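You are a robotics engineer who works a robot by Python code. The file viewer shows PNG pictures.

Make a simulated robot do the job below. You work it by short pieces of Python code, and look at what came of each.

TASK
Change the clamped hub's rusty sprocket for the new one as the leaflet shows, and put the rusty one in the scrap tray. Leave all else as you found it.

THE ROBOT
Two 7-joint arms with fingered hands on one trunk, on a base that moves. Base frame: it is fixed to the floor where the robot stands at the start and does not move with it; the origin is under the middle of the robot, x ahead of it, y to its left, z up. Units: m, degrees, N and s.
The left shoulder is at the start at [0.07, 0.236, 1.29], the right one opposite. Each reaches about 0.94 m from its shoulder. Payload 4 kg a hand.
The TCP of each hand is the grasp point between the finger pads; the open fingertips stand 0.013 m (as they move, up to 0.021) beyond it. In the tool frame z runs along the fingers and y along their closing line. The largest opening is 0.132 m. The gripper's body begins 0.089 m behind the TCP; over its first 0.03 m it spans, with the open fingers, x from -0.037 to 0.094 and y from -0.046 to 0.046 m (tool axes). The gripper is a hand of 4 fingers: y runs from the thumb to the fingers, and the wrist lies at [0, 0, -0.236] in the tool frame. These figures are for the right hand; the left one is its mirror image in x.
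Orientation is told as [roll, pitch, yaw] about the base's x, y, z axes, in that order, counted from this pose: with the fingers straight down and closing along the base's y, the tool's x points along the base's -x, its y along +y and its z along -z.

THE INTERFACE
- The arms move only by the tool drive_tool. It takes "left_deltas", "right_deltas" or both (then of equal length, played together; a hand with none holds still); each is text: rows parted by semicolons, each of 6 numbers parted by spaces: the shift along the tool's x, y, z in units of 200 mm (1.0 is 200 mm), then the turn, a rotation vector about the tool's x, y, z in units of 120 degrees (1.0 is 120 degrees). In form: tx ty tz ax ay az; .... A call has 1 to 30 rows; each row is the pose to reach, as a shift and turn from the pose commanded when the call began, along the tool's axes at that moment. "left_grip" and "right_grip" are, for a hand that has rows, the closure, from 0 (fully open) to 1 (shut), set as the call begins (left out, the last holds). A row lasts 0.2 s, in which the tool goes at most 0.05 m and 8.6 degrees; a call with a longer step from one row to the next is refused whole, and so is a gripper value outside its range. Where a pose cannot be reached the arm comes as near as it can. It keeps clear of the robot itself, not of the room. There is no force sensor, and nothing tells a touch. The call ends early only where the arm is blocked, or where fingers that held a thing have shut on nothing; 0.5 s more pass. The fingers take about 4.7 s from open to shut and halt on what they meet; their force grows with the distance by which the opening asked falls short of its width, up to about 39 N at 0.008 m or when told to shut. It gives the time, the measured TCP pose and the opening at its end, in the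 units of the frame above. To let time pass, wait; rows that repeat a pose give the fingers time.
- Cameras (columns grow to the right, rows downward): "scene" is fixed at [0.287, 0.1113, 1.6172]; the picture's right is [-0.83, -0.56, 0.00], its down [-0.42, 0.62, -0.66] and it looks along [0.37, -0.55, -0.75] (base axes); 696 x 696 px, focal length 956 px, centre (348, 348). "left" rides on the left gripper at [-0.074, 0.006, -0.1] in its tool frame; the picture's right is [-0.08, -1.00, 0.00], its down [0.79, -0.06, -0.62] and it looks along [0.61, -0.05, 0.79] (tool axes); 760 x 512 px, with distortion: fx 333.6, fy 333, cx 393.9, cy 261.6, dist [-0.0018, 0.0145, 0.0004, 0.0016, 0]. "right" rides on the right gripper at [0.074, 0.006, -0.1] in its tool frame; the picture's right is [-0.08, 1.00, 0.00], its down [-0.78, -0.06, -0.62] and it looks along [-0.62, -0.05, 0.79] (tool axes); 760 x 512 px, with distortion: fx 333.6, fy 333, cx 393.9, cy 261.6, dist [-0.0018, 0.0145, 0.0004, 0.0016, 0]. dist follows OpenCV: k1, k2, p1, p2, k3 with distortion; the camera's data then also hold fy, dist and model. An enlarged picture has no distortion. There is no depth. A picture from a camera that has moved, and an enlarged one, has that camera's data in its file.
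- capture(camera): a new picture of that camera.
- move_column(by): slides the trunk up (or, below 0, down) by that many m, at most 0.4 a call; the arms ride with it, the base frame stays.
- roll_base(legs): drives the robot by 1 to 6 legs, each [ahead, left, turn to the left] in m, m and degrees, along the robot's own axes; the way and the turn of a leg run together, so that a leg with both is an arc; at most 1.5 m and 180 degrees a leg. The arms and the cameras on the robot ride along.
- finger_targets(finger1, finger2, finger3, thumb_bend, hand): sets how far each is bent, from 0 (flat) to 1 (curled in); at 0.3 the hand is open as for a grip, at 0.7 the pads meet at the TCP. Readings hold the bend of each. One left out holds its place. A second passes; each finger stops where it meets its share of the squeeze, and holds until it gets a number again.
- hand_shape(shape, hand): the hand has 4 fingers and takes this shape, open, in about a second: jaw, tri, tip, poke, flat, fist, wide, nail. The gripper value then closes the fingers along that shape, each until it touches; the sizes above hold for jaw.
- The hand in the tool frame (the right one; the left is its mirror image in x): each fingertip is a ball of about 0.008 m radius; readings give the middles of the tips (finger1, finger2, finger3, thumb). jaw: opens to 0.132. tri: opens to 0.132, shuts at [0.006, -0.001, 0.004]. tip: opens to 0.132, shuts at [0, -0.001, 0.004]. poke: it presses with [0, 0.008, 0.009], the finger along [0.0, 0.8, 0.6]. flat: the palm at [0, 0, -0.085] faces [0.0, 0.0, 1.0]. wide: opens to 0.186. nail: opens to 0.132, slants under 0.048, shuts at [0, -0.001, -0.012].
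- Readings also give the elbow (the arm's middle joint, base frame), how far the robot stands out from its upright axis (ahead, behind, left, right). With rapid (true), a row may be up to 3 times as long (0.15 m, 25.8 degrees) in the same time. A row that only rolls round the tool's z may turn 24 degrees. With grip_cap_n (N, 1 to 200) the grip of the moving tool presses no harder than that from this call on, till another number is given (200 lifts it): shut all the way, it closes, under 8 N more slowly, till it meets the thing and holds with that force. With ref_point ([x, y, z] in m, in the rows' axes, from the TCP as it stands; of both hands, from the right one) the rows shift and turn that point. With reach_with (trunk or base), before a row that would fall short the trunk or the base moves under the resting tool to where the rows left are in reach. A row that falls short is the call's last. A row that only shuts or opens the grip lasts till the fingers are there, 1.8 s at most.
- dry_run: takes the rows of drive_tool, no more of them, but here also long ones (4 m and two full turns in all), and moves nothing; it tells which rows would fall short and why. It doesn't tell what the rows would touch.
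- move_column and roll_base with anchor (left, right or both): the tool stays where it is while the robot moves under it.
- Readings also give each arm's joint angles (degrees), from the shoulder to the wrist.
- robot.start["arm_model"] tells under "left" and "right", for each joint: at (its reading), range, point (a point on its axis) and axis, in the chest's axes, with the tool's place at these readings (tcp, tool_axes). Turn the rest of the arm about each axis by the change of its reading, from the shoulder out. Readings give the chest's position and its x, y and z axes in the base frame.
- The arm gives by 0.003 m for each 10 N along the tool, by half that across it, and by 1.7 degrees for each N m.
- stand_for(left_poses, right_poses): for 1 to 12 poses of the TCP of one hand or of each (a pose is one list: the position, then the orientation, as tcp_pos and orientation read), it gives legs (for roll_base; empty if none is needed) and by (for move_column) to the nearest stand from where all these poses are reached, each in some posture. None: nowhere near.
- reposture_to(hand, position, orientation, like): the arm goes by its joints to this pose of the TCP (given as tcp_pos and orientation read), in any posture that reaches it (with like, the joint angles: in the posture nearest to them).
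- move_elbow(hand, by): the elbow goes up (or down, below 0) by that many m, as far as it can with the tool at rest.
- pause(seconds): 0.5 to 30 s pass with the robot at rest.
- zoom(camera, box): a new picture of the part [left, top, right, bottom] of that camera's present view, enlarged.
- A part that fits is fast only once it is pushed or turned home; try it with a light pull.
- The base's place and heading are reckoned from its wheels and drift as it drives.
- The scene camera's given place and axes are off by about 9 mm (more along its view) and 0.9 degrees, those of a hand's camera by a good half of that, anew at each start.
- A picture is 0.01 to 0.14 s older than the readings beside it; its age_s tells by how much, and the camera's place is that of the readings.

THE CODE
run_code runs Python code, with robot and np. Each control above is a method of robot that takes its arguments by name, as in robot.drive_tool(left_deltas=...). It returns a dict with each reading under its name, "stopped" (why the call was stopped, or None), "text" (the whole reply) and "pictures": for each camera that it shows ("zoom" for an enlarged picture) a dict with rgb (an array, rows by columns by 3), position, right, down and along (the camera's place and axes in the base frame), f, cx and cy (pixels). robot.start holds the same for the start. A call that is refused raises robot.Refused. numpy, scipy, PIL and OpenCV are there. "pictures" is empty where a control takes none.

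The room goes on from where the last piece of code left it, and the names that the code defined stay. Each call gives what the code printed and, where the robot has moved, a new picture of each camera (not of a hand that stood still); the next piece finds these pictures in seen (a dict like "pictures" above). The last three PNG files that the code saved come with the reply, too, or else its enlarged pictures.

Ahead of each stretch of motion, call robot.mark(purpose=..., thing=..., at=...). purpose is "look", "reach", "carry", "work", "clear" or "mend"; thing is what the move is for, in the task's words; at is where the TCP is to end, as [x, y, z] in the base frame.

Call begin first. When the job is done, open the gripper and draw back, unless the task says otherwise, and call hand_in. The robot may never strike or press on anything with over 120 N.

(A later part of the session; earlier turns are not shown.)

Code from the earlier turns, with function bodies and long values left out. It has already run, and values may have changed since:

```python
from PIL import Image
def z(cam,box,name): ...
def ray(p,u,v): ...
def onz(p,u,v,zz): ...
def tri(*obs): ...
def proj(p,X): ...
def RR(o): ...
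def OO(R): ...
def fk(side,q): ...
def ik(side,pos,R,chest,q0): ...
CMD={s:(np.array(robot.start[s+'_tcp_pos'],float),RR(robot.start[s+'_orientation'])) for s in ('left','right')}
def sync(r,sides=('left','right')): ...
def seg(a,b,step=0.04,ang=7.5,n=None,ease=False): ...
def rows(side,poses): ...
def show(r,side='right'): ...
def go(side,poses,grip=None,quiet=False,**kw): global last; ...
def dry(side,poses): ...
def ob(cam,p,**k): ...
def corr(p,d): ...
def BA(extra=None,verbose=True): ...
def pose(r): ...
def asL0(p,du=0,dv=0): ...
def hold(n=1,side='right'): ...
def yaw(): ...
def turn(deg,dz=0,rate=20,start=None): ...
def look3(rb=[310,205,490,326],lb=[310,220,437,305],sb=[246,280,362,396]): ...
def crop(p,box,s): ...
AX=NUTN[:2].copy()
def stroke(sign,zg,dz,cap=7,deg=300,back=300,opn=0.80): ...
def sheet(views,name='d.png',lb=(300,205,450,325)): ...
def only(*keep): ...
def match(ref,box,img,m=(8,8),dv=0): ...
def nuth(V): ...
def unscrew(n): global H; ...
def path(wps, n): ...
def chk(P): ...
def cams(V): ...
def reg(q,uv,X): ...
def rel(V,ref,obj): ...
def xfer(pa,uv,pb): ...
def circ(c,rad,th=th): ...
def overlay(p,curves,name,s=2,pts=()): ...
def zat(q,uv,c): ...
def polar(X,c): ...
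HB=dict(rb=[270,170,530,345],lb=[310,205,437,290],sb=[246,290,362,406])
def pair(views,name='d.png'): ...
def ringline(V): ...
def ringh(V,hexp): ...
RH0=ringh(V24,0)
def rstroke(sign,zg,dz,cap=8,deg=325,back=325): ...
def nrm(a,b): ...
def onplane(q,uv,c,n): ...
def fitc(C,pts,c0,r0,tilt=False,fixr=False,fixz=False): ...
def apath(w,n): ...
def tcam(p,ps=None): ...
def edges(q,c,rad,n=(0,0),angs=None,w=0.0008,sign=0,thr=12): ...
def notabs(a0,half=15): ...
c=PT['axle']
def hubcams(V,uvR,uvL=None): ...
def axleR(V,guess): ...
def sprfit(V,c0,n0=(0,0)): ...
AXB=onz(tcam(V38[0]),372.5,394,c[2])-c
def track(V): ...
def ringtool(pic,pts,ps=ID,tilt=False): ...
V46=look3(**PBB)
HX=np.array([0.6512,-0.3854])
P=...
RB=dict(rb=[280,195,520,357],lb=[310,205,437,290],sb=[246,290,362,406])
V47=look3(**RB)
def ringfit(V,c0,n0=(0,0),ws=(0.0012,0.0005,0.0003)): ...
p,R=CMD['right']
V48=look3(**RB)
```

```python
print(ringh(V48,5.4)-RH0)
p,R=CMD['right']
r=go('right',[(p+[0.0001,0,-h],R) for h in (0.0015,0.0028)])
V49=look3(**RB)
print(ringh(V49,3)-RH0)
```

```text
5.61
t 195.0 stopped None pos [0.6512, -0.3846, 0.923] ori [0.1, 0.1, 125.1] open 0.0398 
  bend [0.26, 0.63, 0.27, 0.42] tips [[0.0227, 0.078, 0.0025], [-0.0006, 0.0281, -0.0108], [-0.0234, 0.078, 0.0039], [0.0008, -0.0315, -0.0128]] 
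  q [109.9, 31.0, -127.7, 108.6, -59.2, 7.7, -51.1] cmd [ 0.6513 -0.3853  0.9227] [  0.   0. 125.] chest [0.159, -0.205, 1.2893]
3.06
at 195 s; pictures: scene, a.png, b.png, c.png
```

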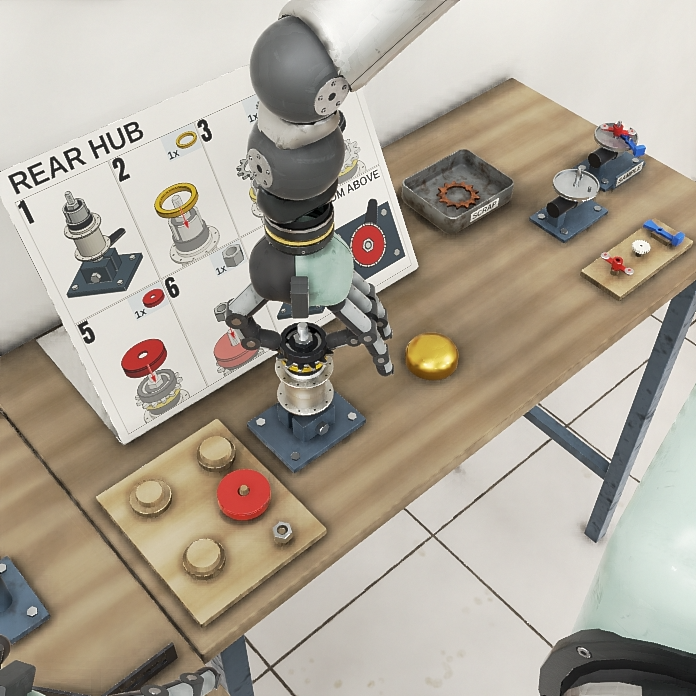

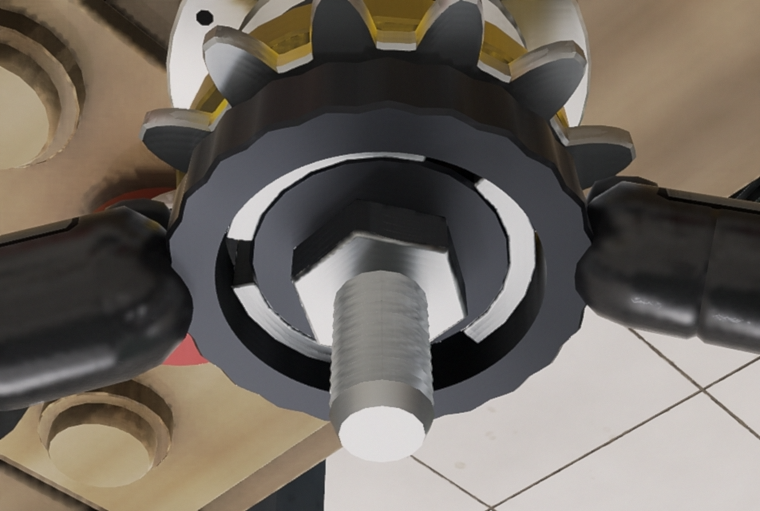

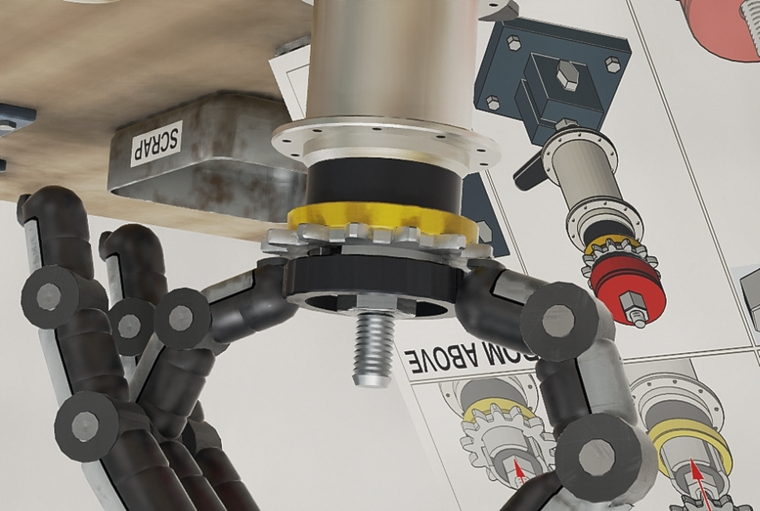

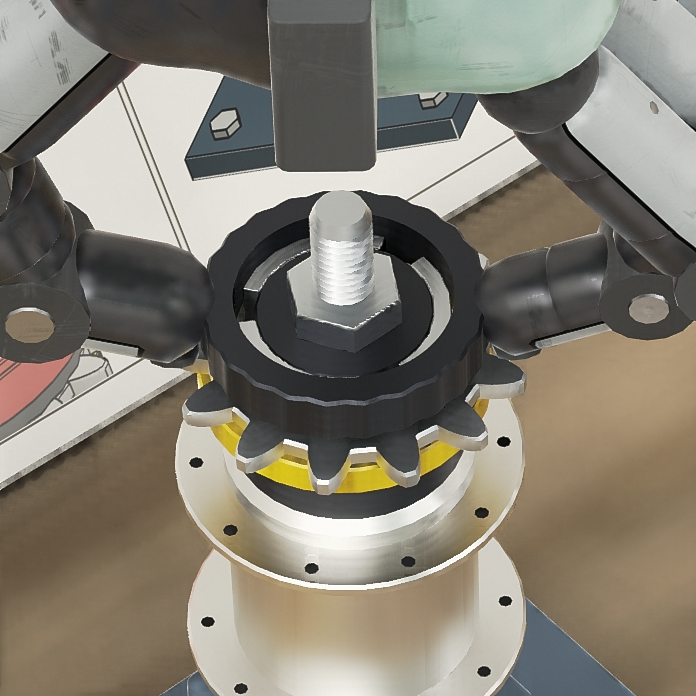

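```python
robot.mark(purpose='work',thing='black lockring',at=[*AX,0.924])
r=go('right',turn(-120,dz=-0.0002,rate=15))
V50=look3(**HB)
pair([V49,V50]);only('c','d')
```

```text
t 197.0 stopped None pos [0.6531, -0.3853, 0.9241] ori [-0.3, -0.1, 5.0] open 0.0399 
  bend [0.26, 0.62, 0.27, 0.42] tips [[0.0227, 0.078, 0.0025], [-0.0006, 0.0281, -0.0108], [-0.0234, 0.078, 0.0039], [-0.0001, -0.0303, -0.0136]] 
  q [100.8, 35.3, -114.4, 107.1, -70.2, 2.9, 65.4] cmd [ 0.6513 -0.3853  0.9225] [0. 0. 5.] chest [0.1592, -0.2045, 1.2892]
at 197 s; pictures: scene, right, c.png, d.png
```

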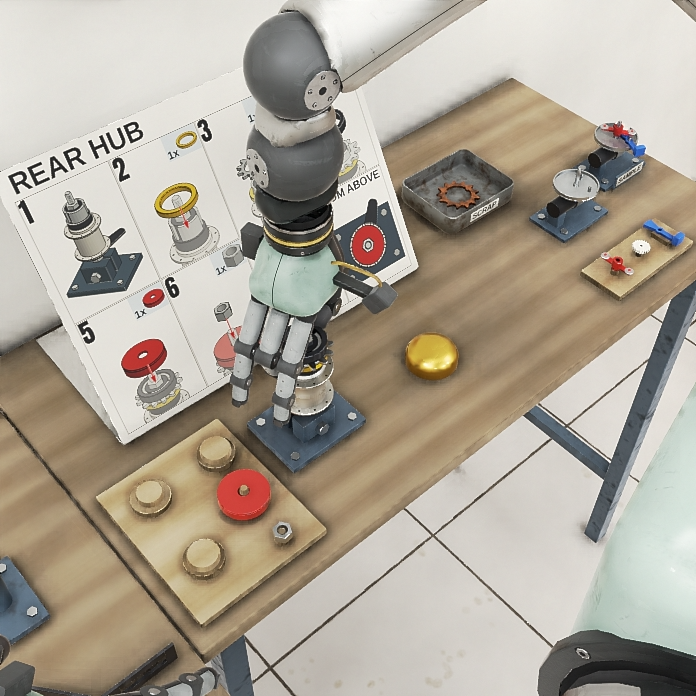

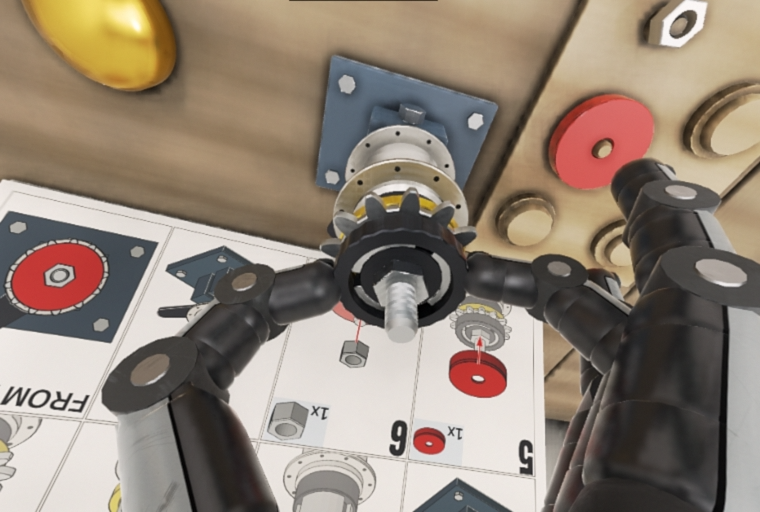

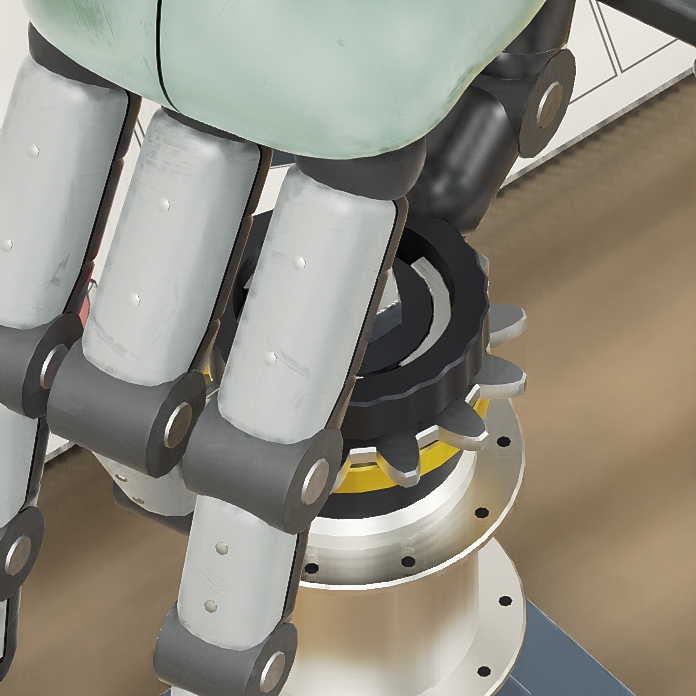

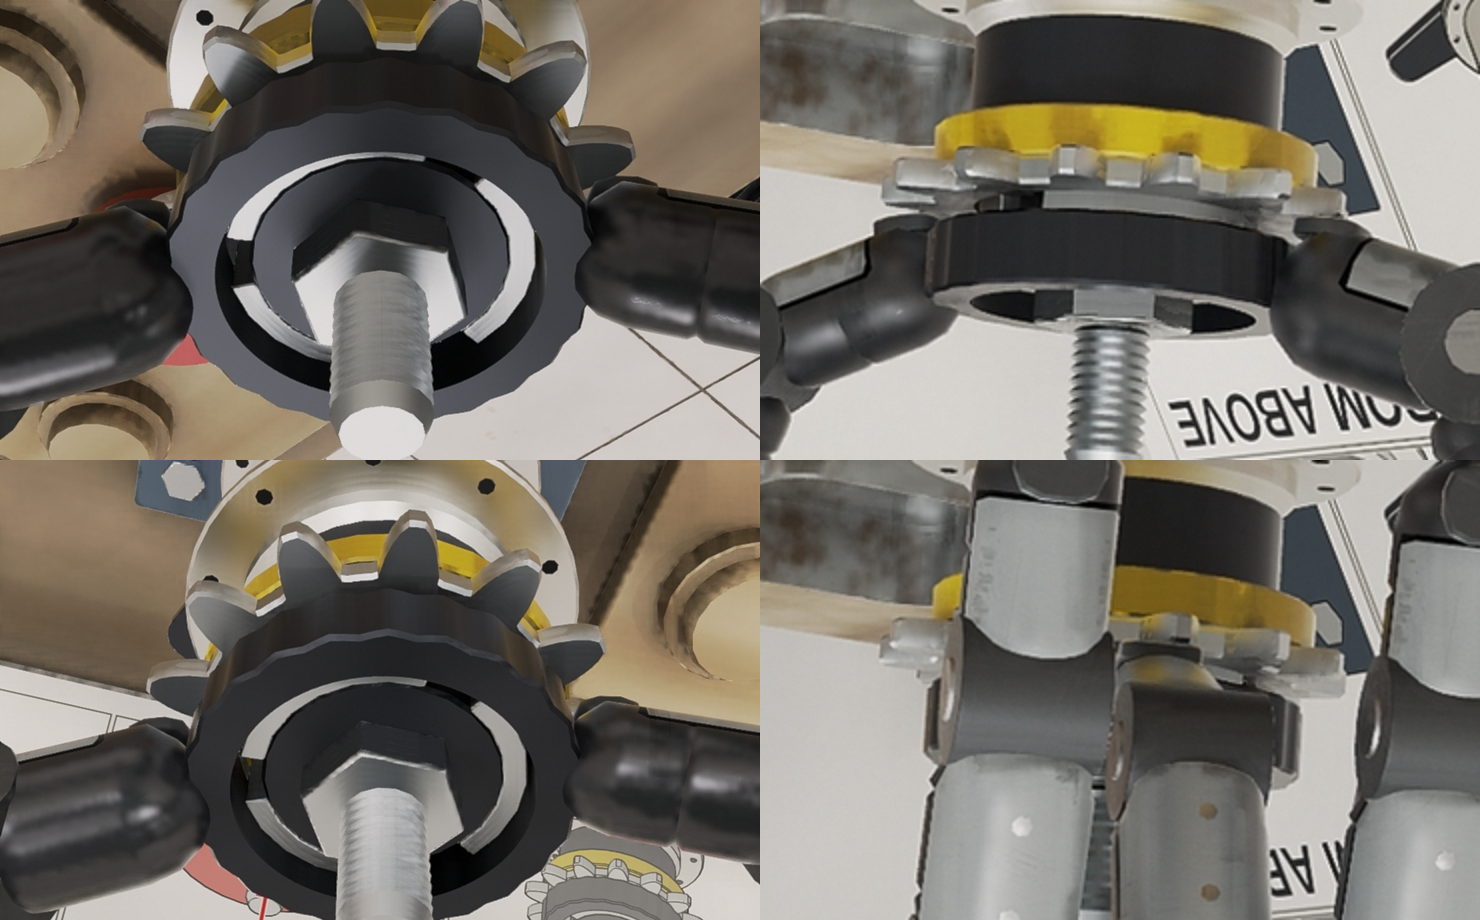

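```python
AX=np.array([0.6517,-0.3853])
TS=[rstroke(-1,0.9245,-0.0009,back=235)]
print([ringh(v,2.5)-RH0 for v in TS[-1]])
pair(TS[-1]);only('c','d')
```

```text
open 0.0489 closed 0.0412 [0.6509, -0.3851, 0.9237] [0.1, 0.1, -119.9] [112.1, 29.8, -130.8, 109.2, -56.4, 8.6, -165.0] 202.0
   end 0.0406 [0.6524, -0.3855, 0.9241] [0.0, -0.2, -84.9] [98.6, 36.2, -111.1, 106.8, -72.7, 1.8, 154.6] 205.3 None
[2.71, 1.79]
at 205 s; pictures: scene, right, c.png, d.png
```

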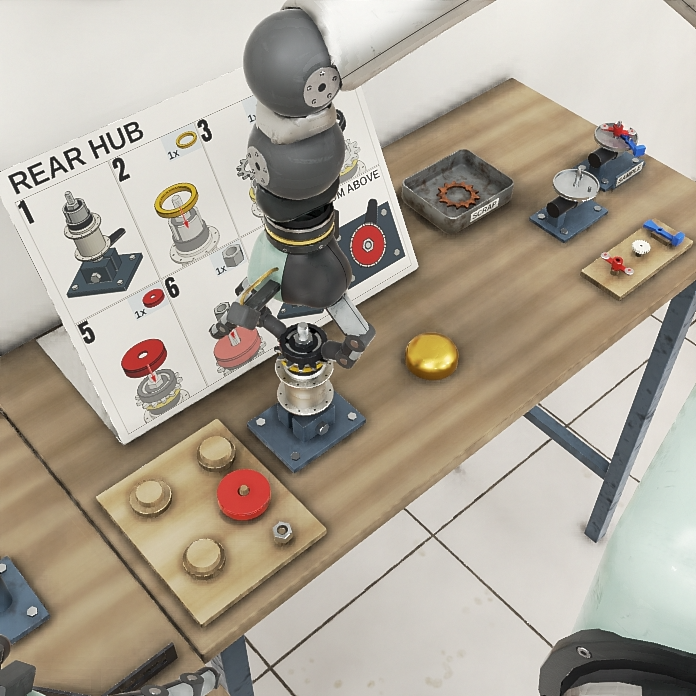

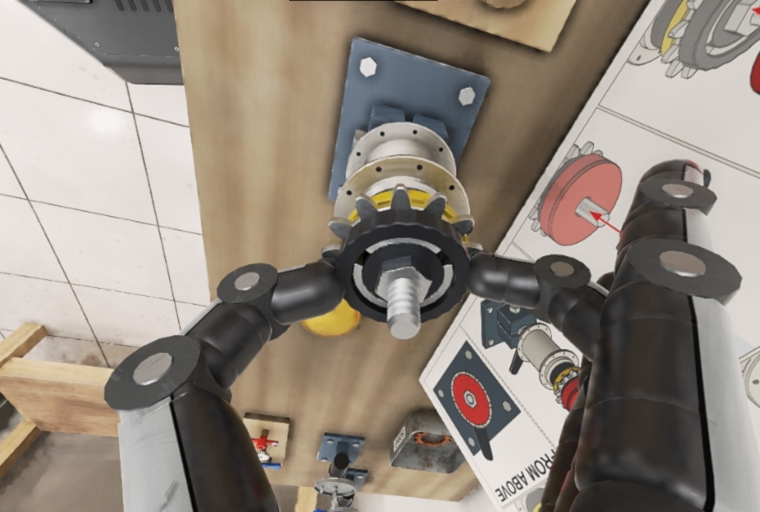

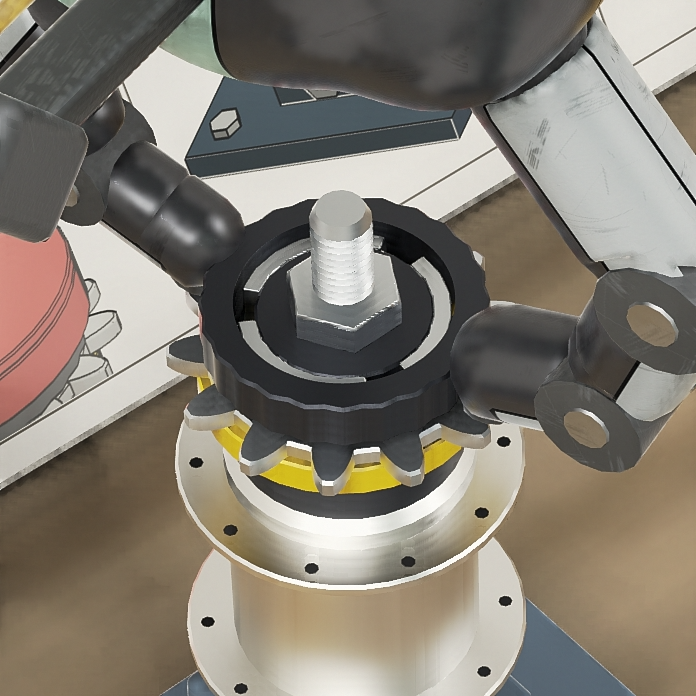

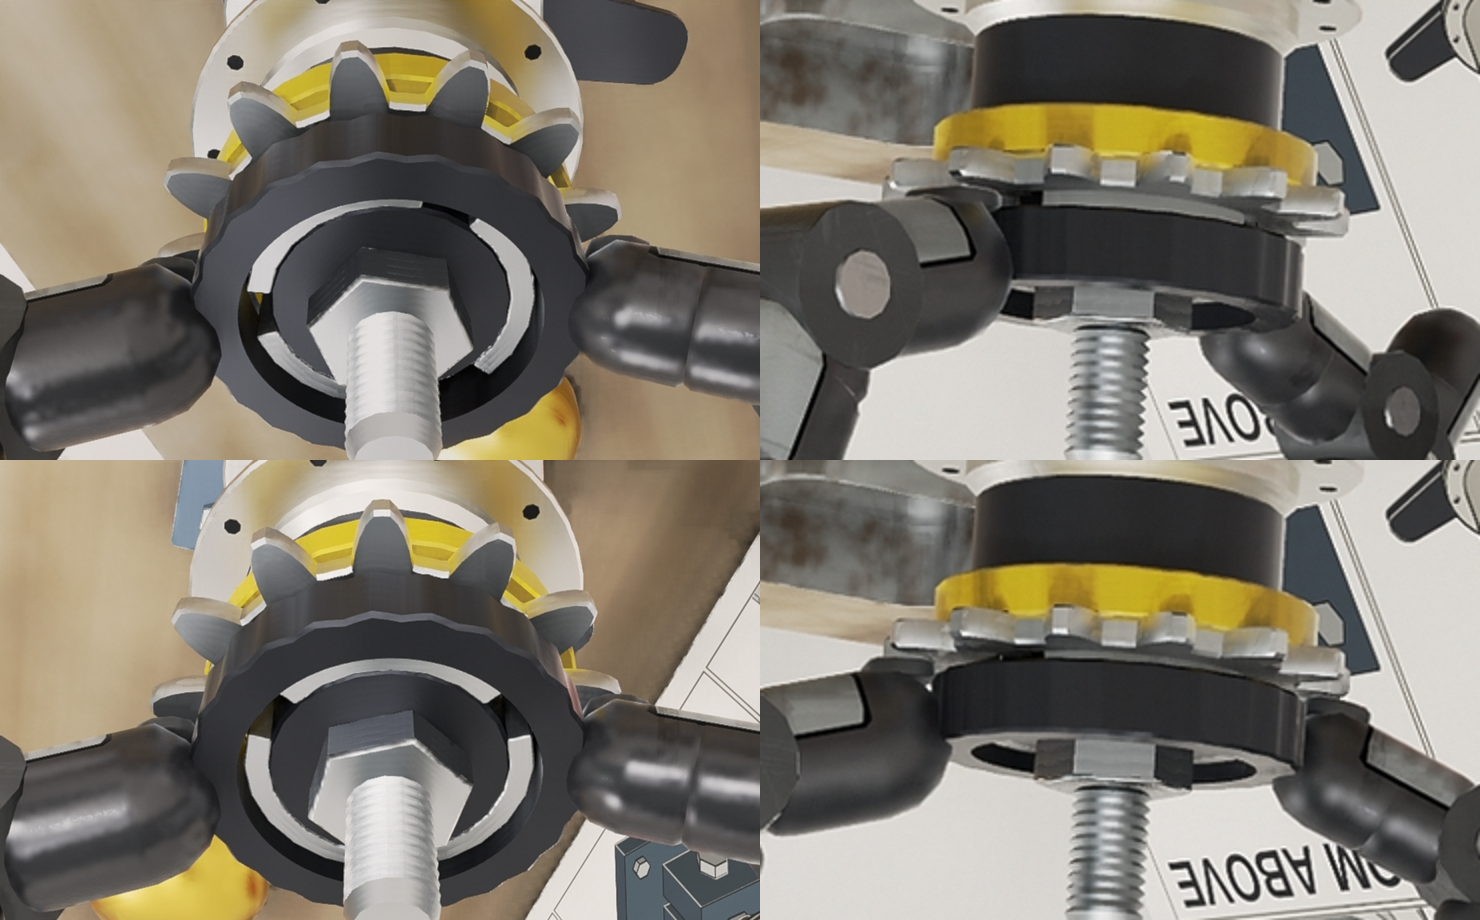

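```python
TS.append(rstroke(-1,0.9245,-0.0009))
hs=[ringh(v,1.3)-RH0 for v in TS[-1]];print(hs)
if 0.7<hs[1]<1.1:
    TS.append(rstroke(-1,0.9243,-0.0010,deg=260))
    print([ringh(v,0.5)-RH0 for v in TS[-1]])
pair(TS[-1]);only('c','d')
```

```text
open 0.0489 closed 0.0407 [0.6526, -0.3858, 0.9247] [-0.1, 0.0, -120.1] [111.8, 29.9, -130.6, 108.9, -56.6, 8.9, -165.2] 210.9
   end 0.0404 [0.6519, -0.3864, 0.9223] [0.3, -0.2, -84.8] [98.1, 36.4, -110.3, 106.9, -73.2, 1.3, 154.4] 214.3 None
[1.78, 0.92]
open 0.0487 closed 0.0408 [0.6525, -0.3846, 0.9252] [-0.1, 0.0, -120.0] [111.5, 29.9, -130.2, 108.7, -57.0, 8.8, -165.4] 219.9
   end 0.0407 [0.6528, -0.3858, 0.9241] [-0.3, -0.1, -20.1] [100.4, 35.4, -113.6, 107.0, -71.0, 2.7, 90.3] 222.8 None
[0.91, 0.17]
at 223 s; pictures: scene, right, c.png, d.png
```

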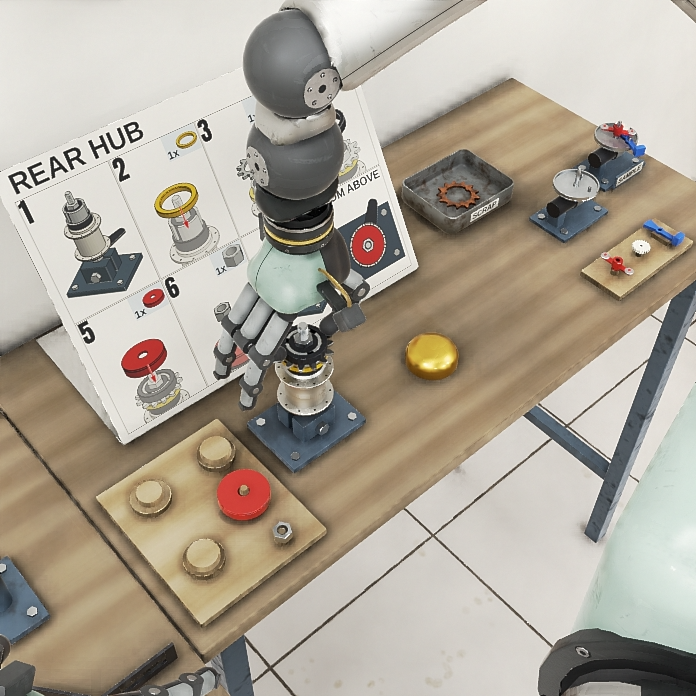

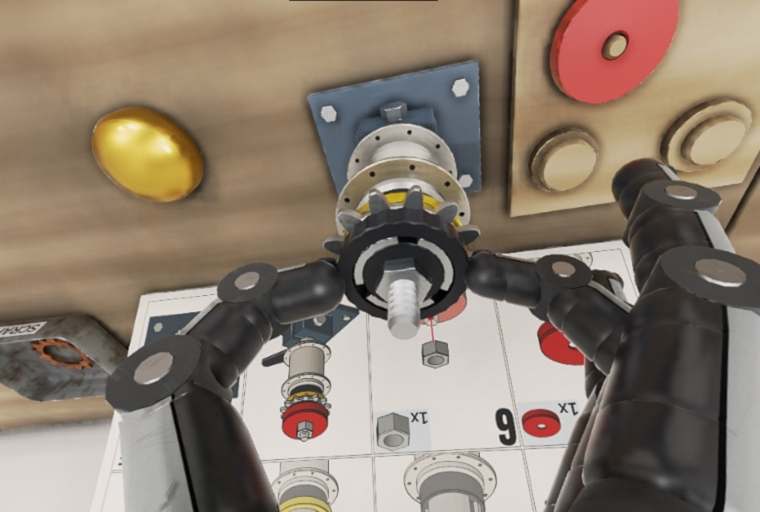

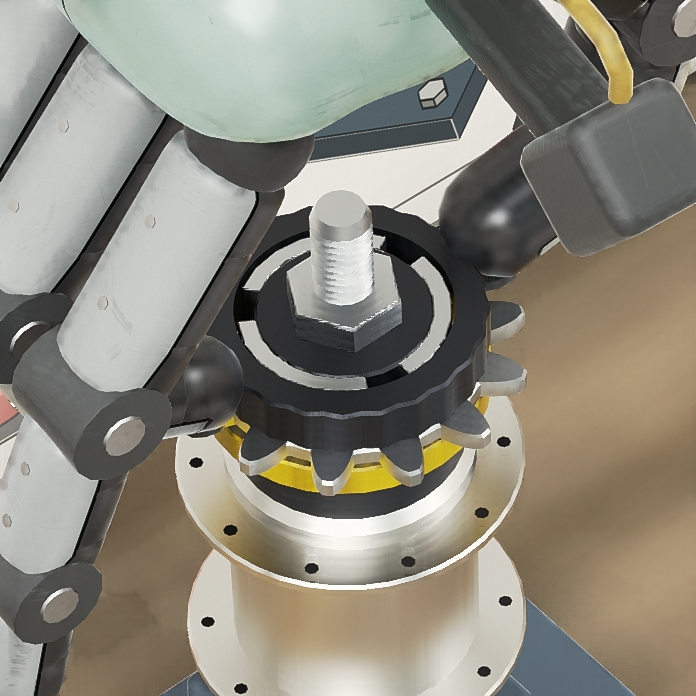

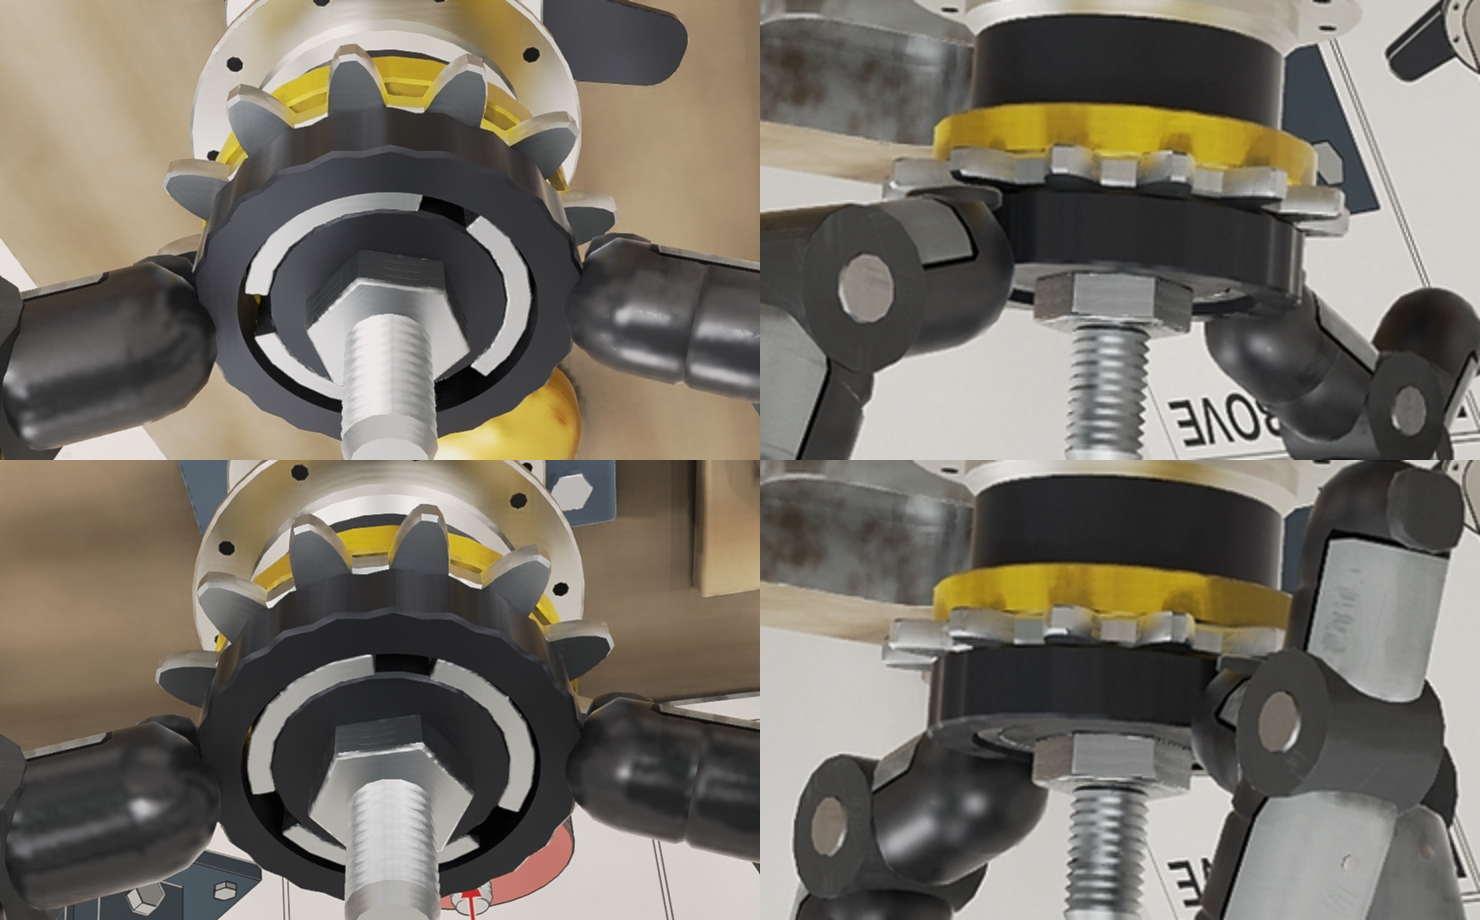

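```python
KV=[TS[-1][1]]
def kn(V,ref): return np.round(match(ref[0]['rgb'],(310,140,480,180),V[0]['rgb'],m=(26,10)),2)
for dgr in (45,11,11,10):
    r=go('right',turn(-dgr,dz=-0.00003,rate=9),quiet=True)
    KV.append(look3(**HB));m=kn(KV[-1],KV[0])
    print(dgr,r['right_orientation'],round(yaw(),1),r['right_opening'],r['right_joint angles'][6],m,round(ringh(KV[-1],0)-RH0,2))
    if abs(m[0])>12 or r['stopped']: break
Image.fromarray(np.vstack([np.hstack([crop(v[0],(200,100,580,210),2),crop(v[2],(200,360,500,470),2)]) for v in KV])).save('d.png');only('a','b','d')
```

```text
45 [0.2, -0.1, -65.1] -65.0 0.0407 134.9 [ 0.33 -5.    0.73] 0.01
11 [-0.2, -0.1, -76.0] -76.0 0.0408 145.9 [ 1.73 -1.7   0.86] 0.03
11 [-0.1, -0.1, -86.9] -87.0 0.0408 156.3 [-0.53 -1.94  0.83] -0.02
10 [0.0, 0.1, -96.8] -97.0 0.0407 165.9 [-1.7  -4.92  0.74] -0.09
at 227 s; pictures: scene, right, a.png, b.png, d.png
```

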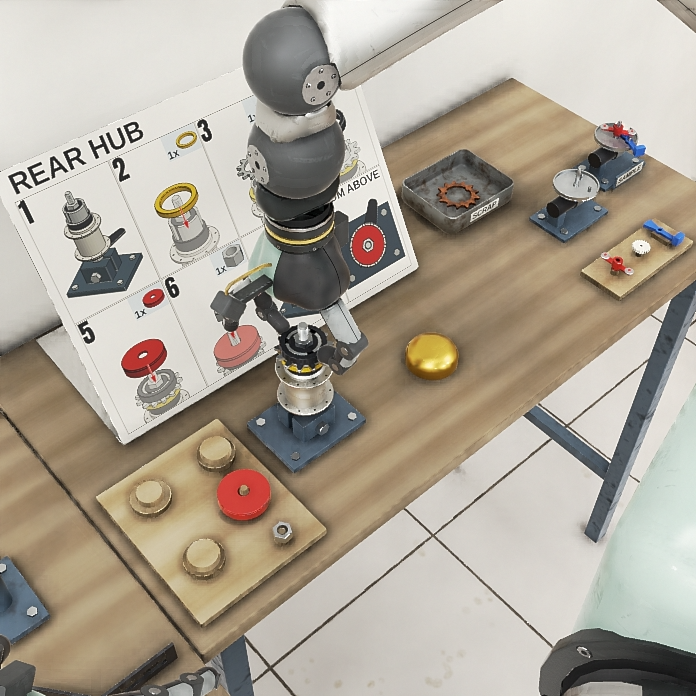

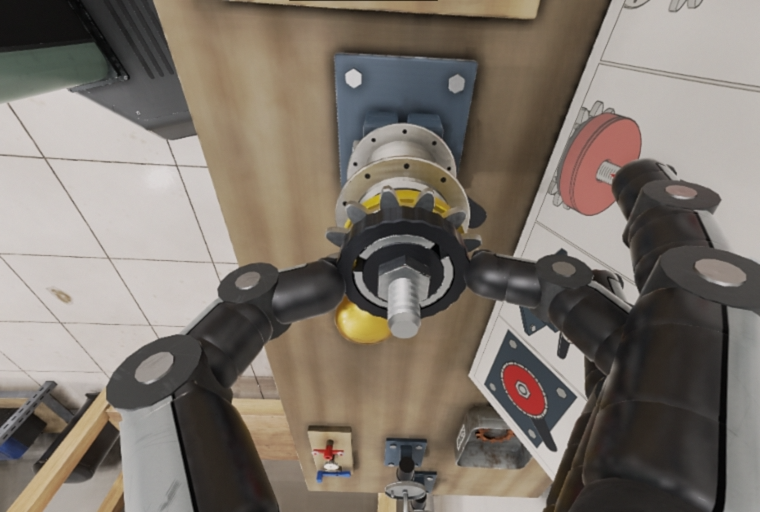

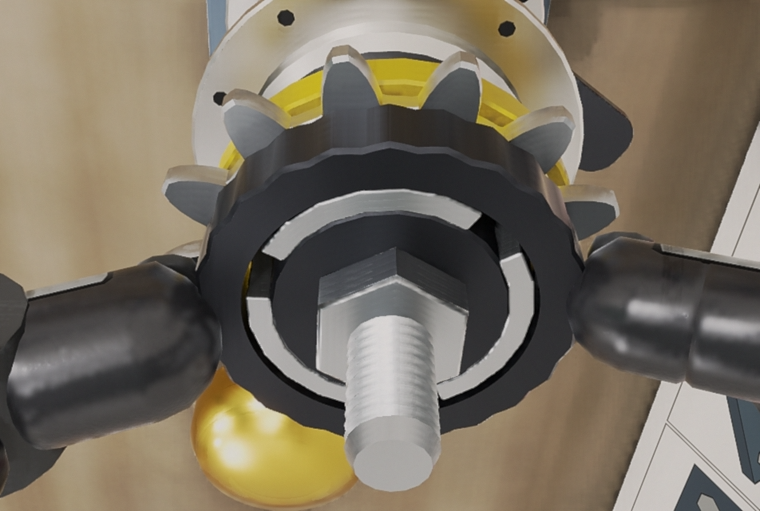

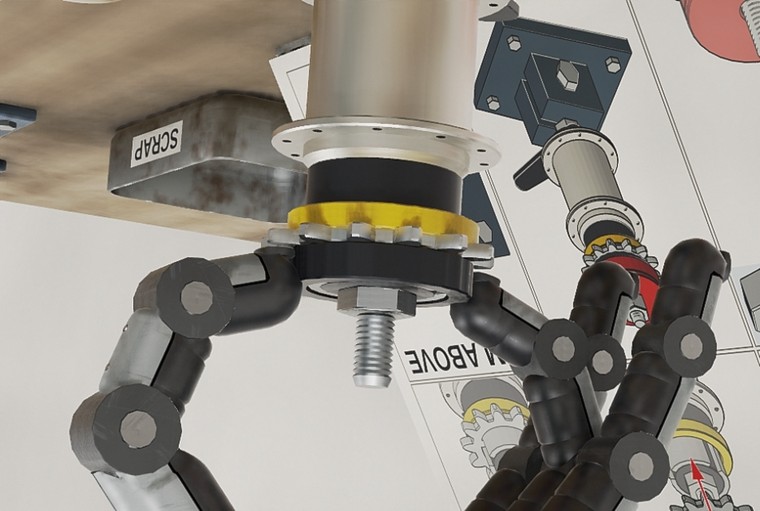

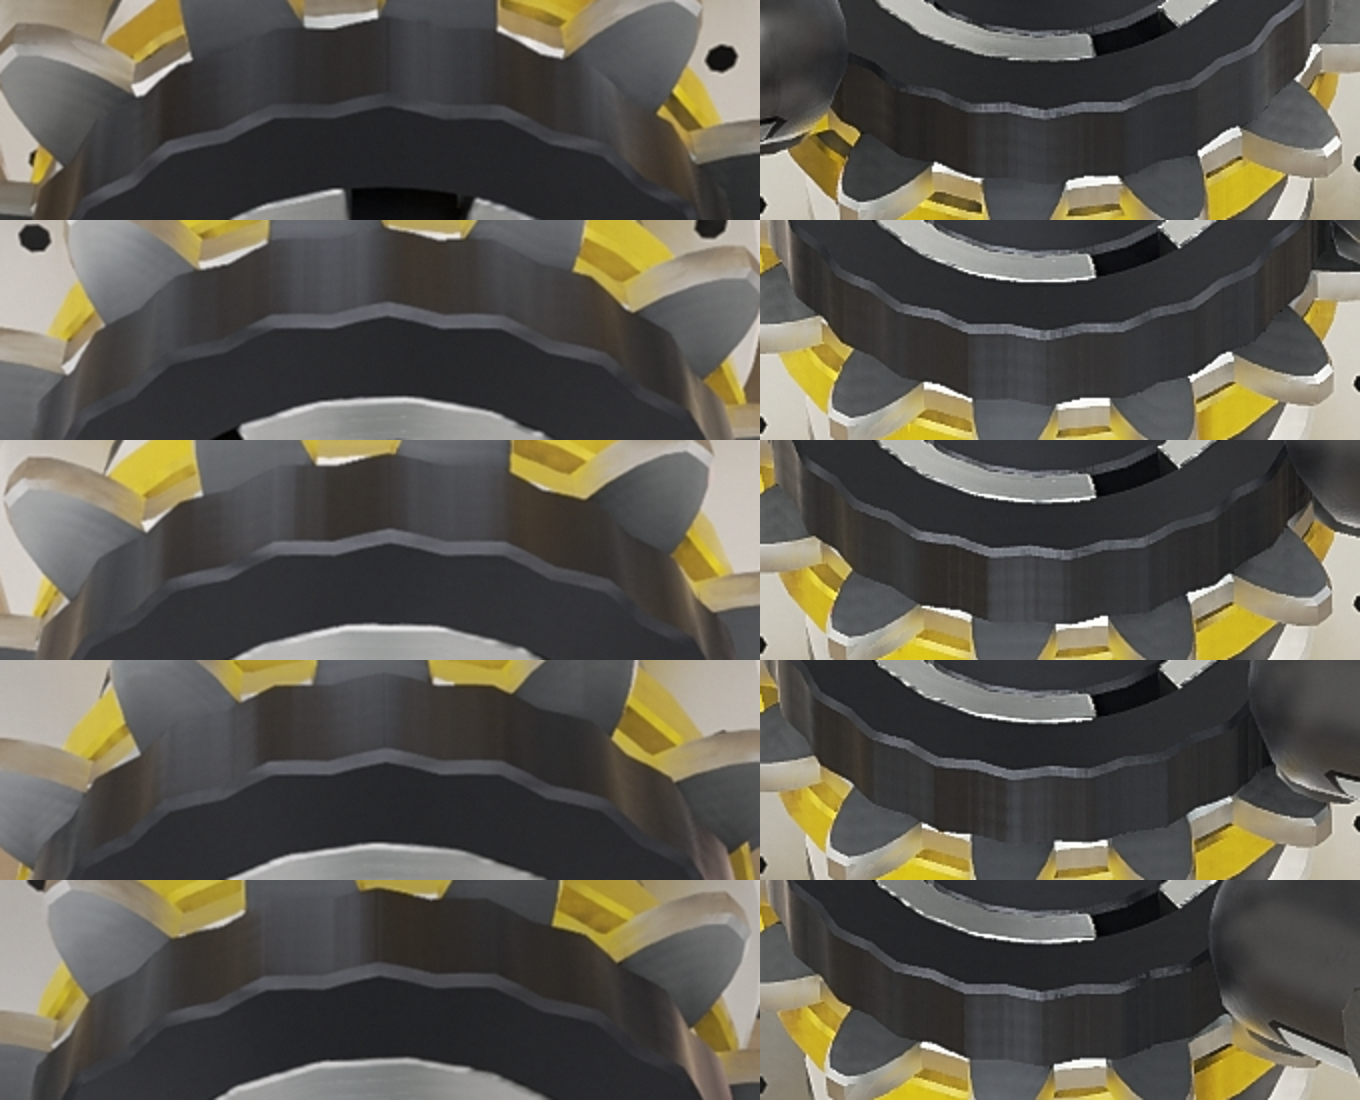

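```python
s=rstroke(-1,0.9232,-0.00003,deg=11,back=257)
KV=list(s);m=kn(KV[-1],KV[0]);print(m,round(ringh(KV[-1],0)-RH0,2))
Image.fromarray(np.vstack([np.hstack([crop(v[0],(200,100,580,210),2),crop(v[2],(200,360,500,470),2)]) for v in KV])).save('d.png');only('a','b','d')
```

```text
open 0.0489 closed 0.0395 [0.6534, -0.3855, 0.9232] [0.1, -0.2, 160.1] [110.2, 30.9, -128.3, 108.5, -58.6, 8.1, -86.3] 231.6
   end 0.0387 [0.6532, -0.386, 0.9247] [-0.3, 0.0, 149.4] [109.2, 31.9, -126.7, 108.7, -59.9, 7.2, -76.0] 232.3 None
[0.04 4.24 0.82] -0.06
at 232 s; pictures: scene, right, a.png, b.png, d.png
```

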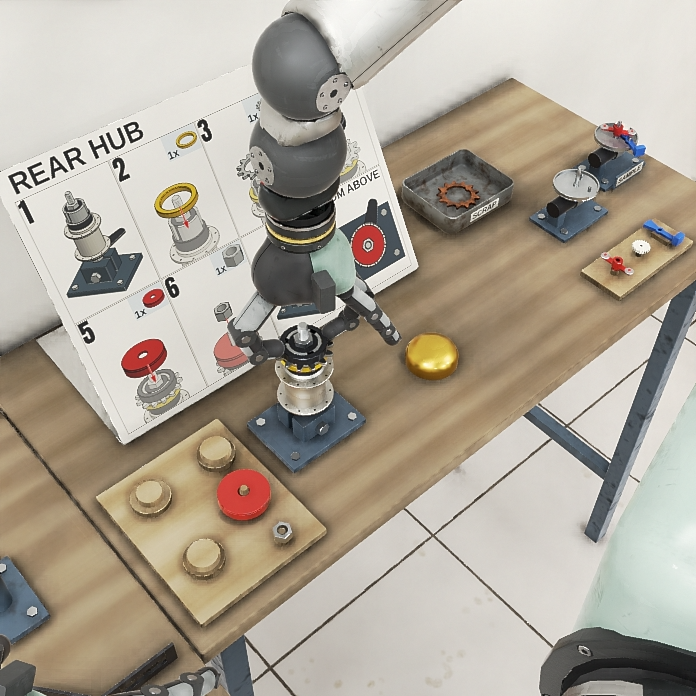

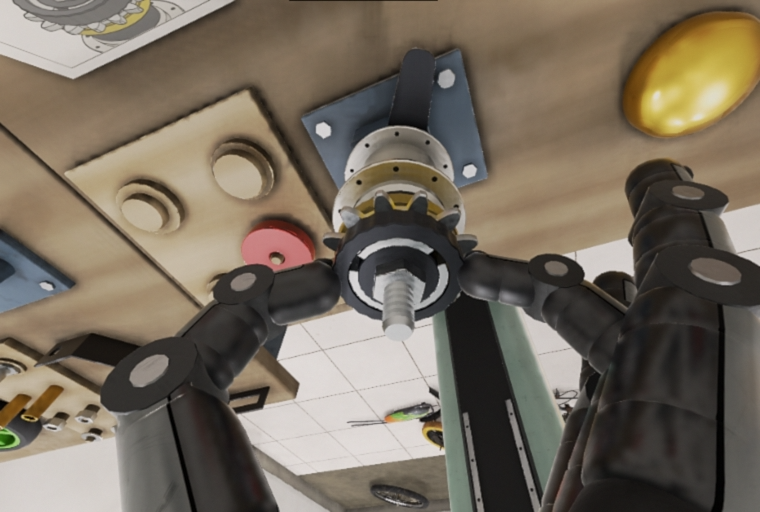

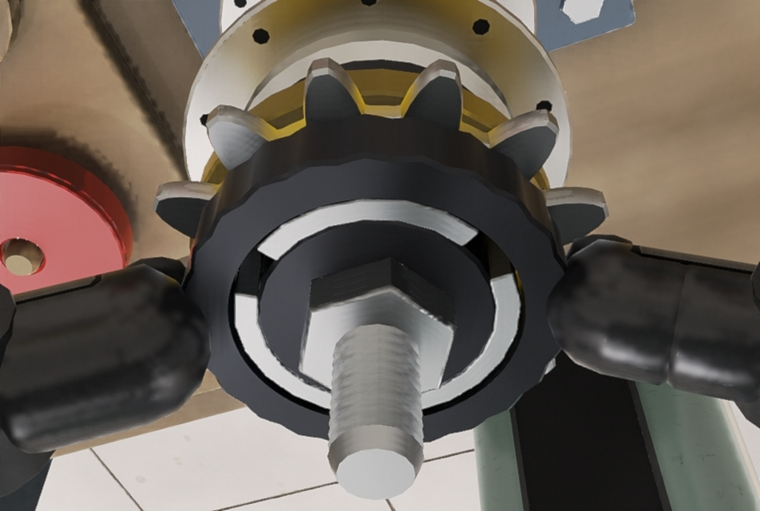

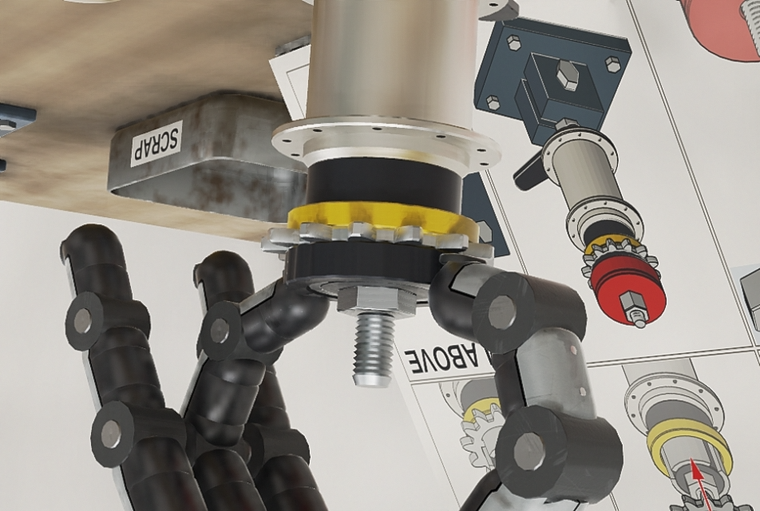

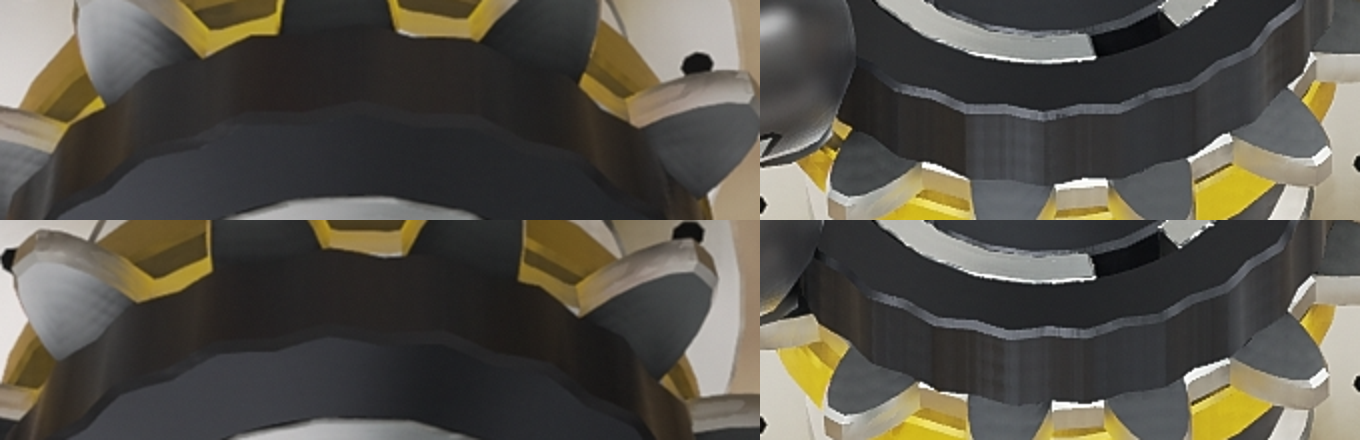

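```python
for dgr in (20,20,20,20):
    r=go('right',turn(-dgr,dz=-0.00003,rate=10),quiet=True)
    KV.append(look3(**HB));m=kn(KV[-1],KV[1])
    print(dgr,r['right_orientation'],round(yaw(),1),r['right_opening'],r['right_joint angles'][6],m,round(ringh(KV[-1],0)-RH0,2))
    if abs(m[0])>9 or r['stopped'] or r['right_opening']<0.037: break
Image.fromarray(np.vstack([np.hstack([crop(v[0],(200,100,580,210),2),crop(v[2],(200,360,500,470),2)]) for v in KV[1:]])).save('d.png');only('a','b','d')
```

```text
20 [-0.3, -0.1, 129.5] 129.0 0.0387 -56.8 [-26.     1.94   0.88] -0.11
at 233 s; pictures: scene, right, a.png, b.png, d.png
```

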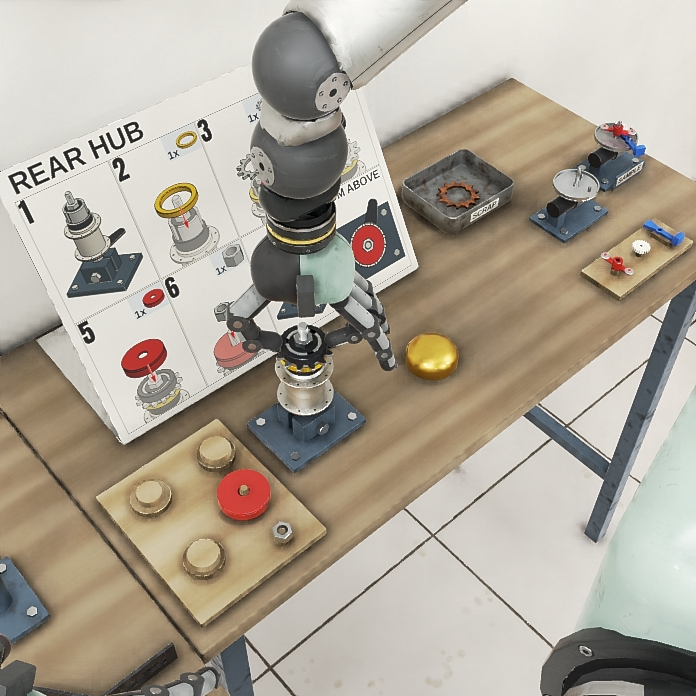

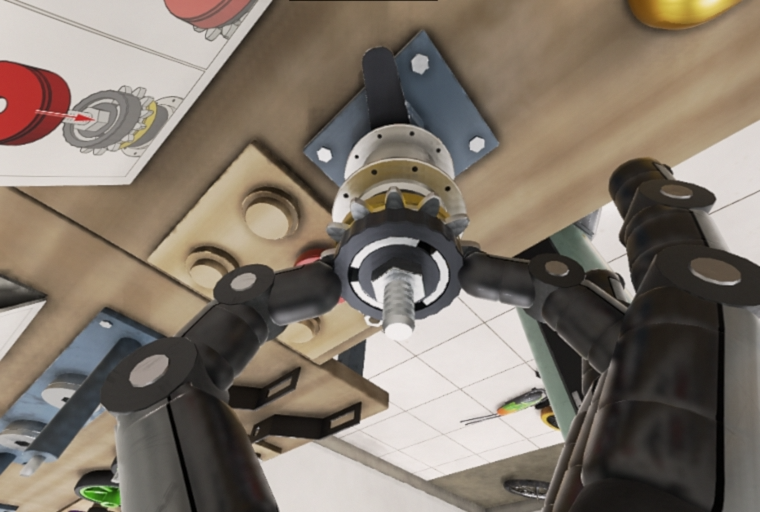

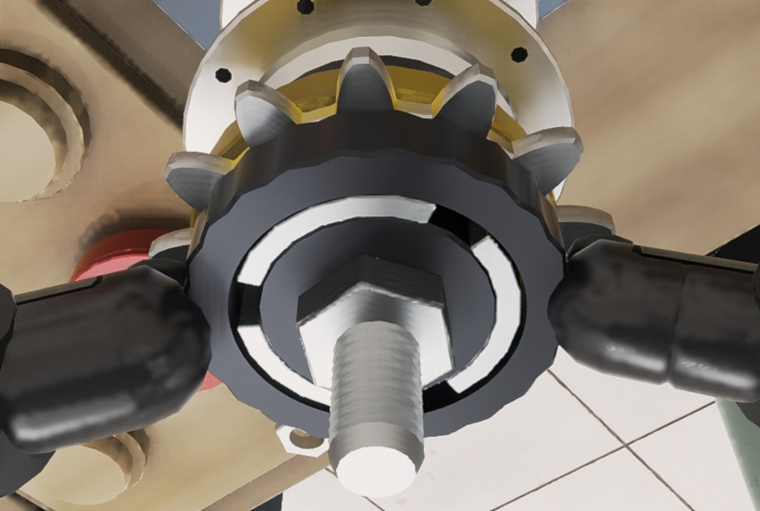

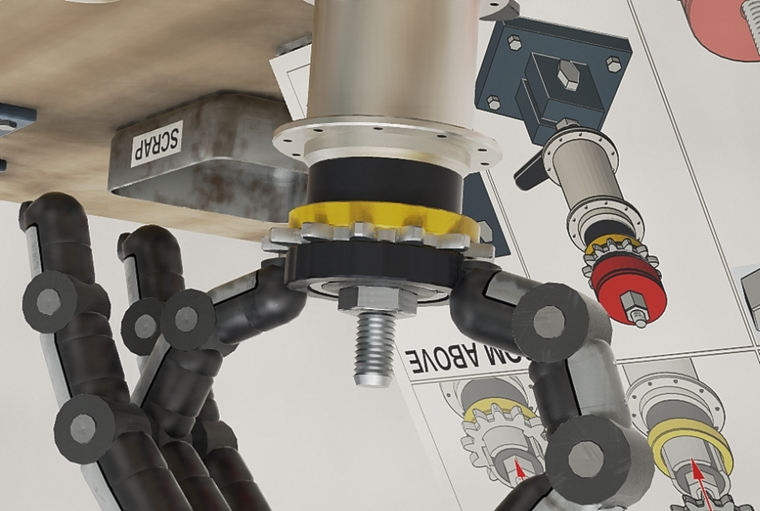

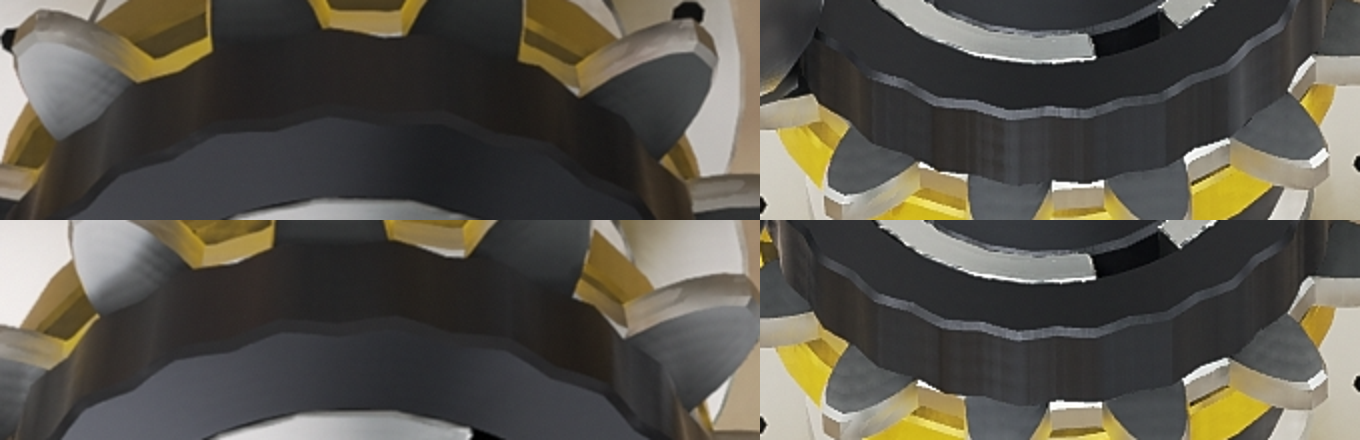

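```python
r=go('right',turn(-7,rate=10))
KV.append(look3(**HB));print(round(ringh(KV[-1],0)-RH0,2))
Image.fromarray(np.vstack([np.hstack([crop(v[0],(200,100,580,210),2),crop(v[2],(200,360,500,470),2)]) for v in KV])).save('d.png');only('d')
```

```text
t 233.6 stopped None pos [0.6523, -0.386, 0.9247] ori [-0.2, -0.1, 122.4] open 0.0387 
  bend [0.26, 0.63, 0.26, 0.42] tips [[0.0237, 0.078, 0.004], [-0.0008, 0.0274, -0.0109], [-0.0229, 0.078, 0.003], [0.0004, -0.0309, -0.0129]] 
  q [106.6, 33.2, -122.8, 108.2, -63.3, 5.9, -50.1] cmd [ 0.6517 -0.3853  0.9231] [  0.   0. 122.] chest [0.158, -0.2058, 1.2888]
-0.09
at 234 s; pictures: scene, right, d.png
```

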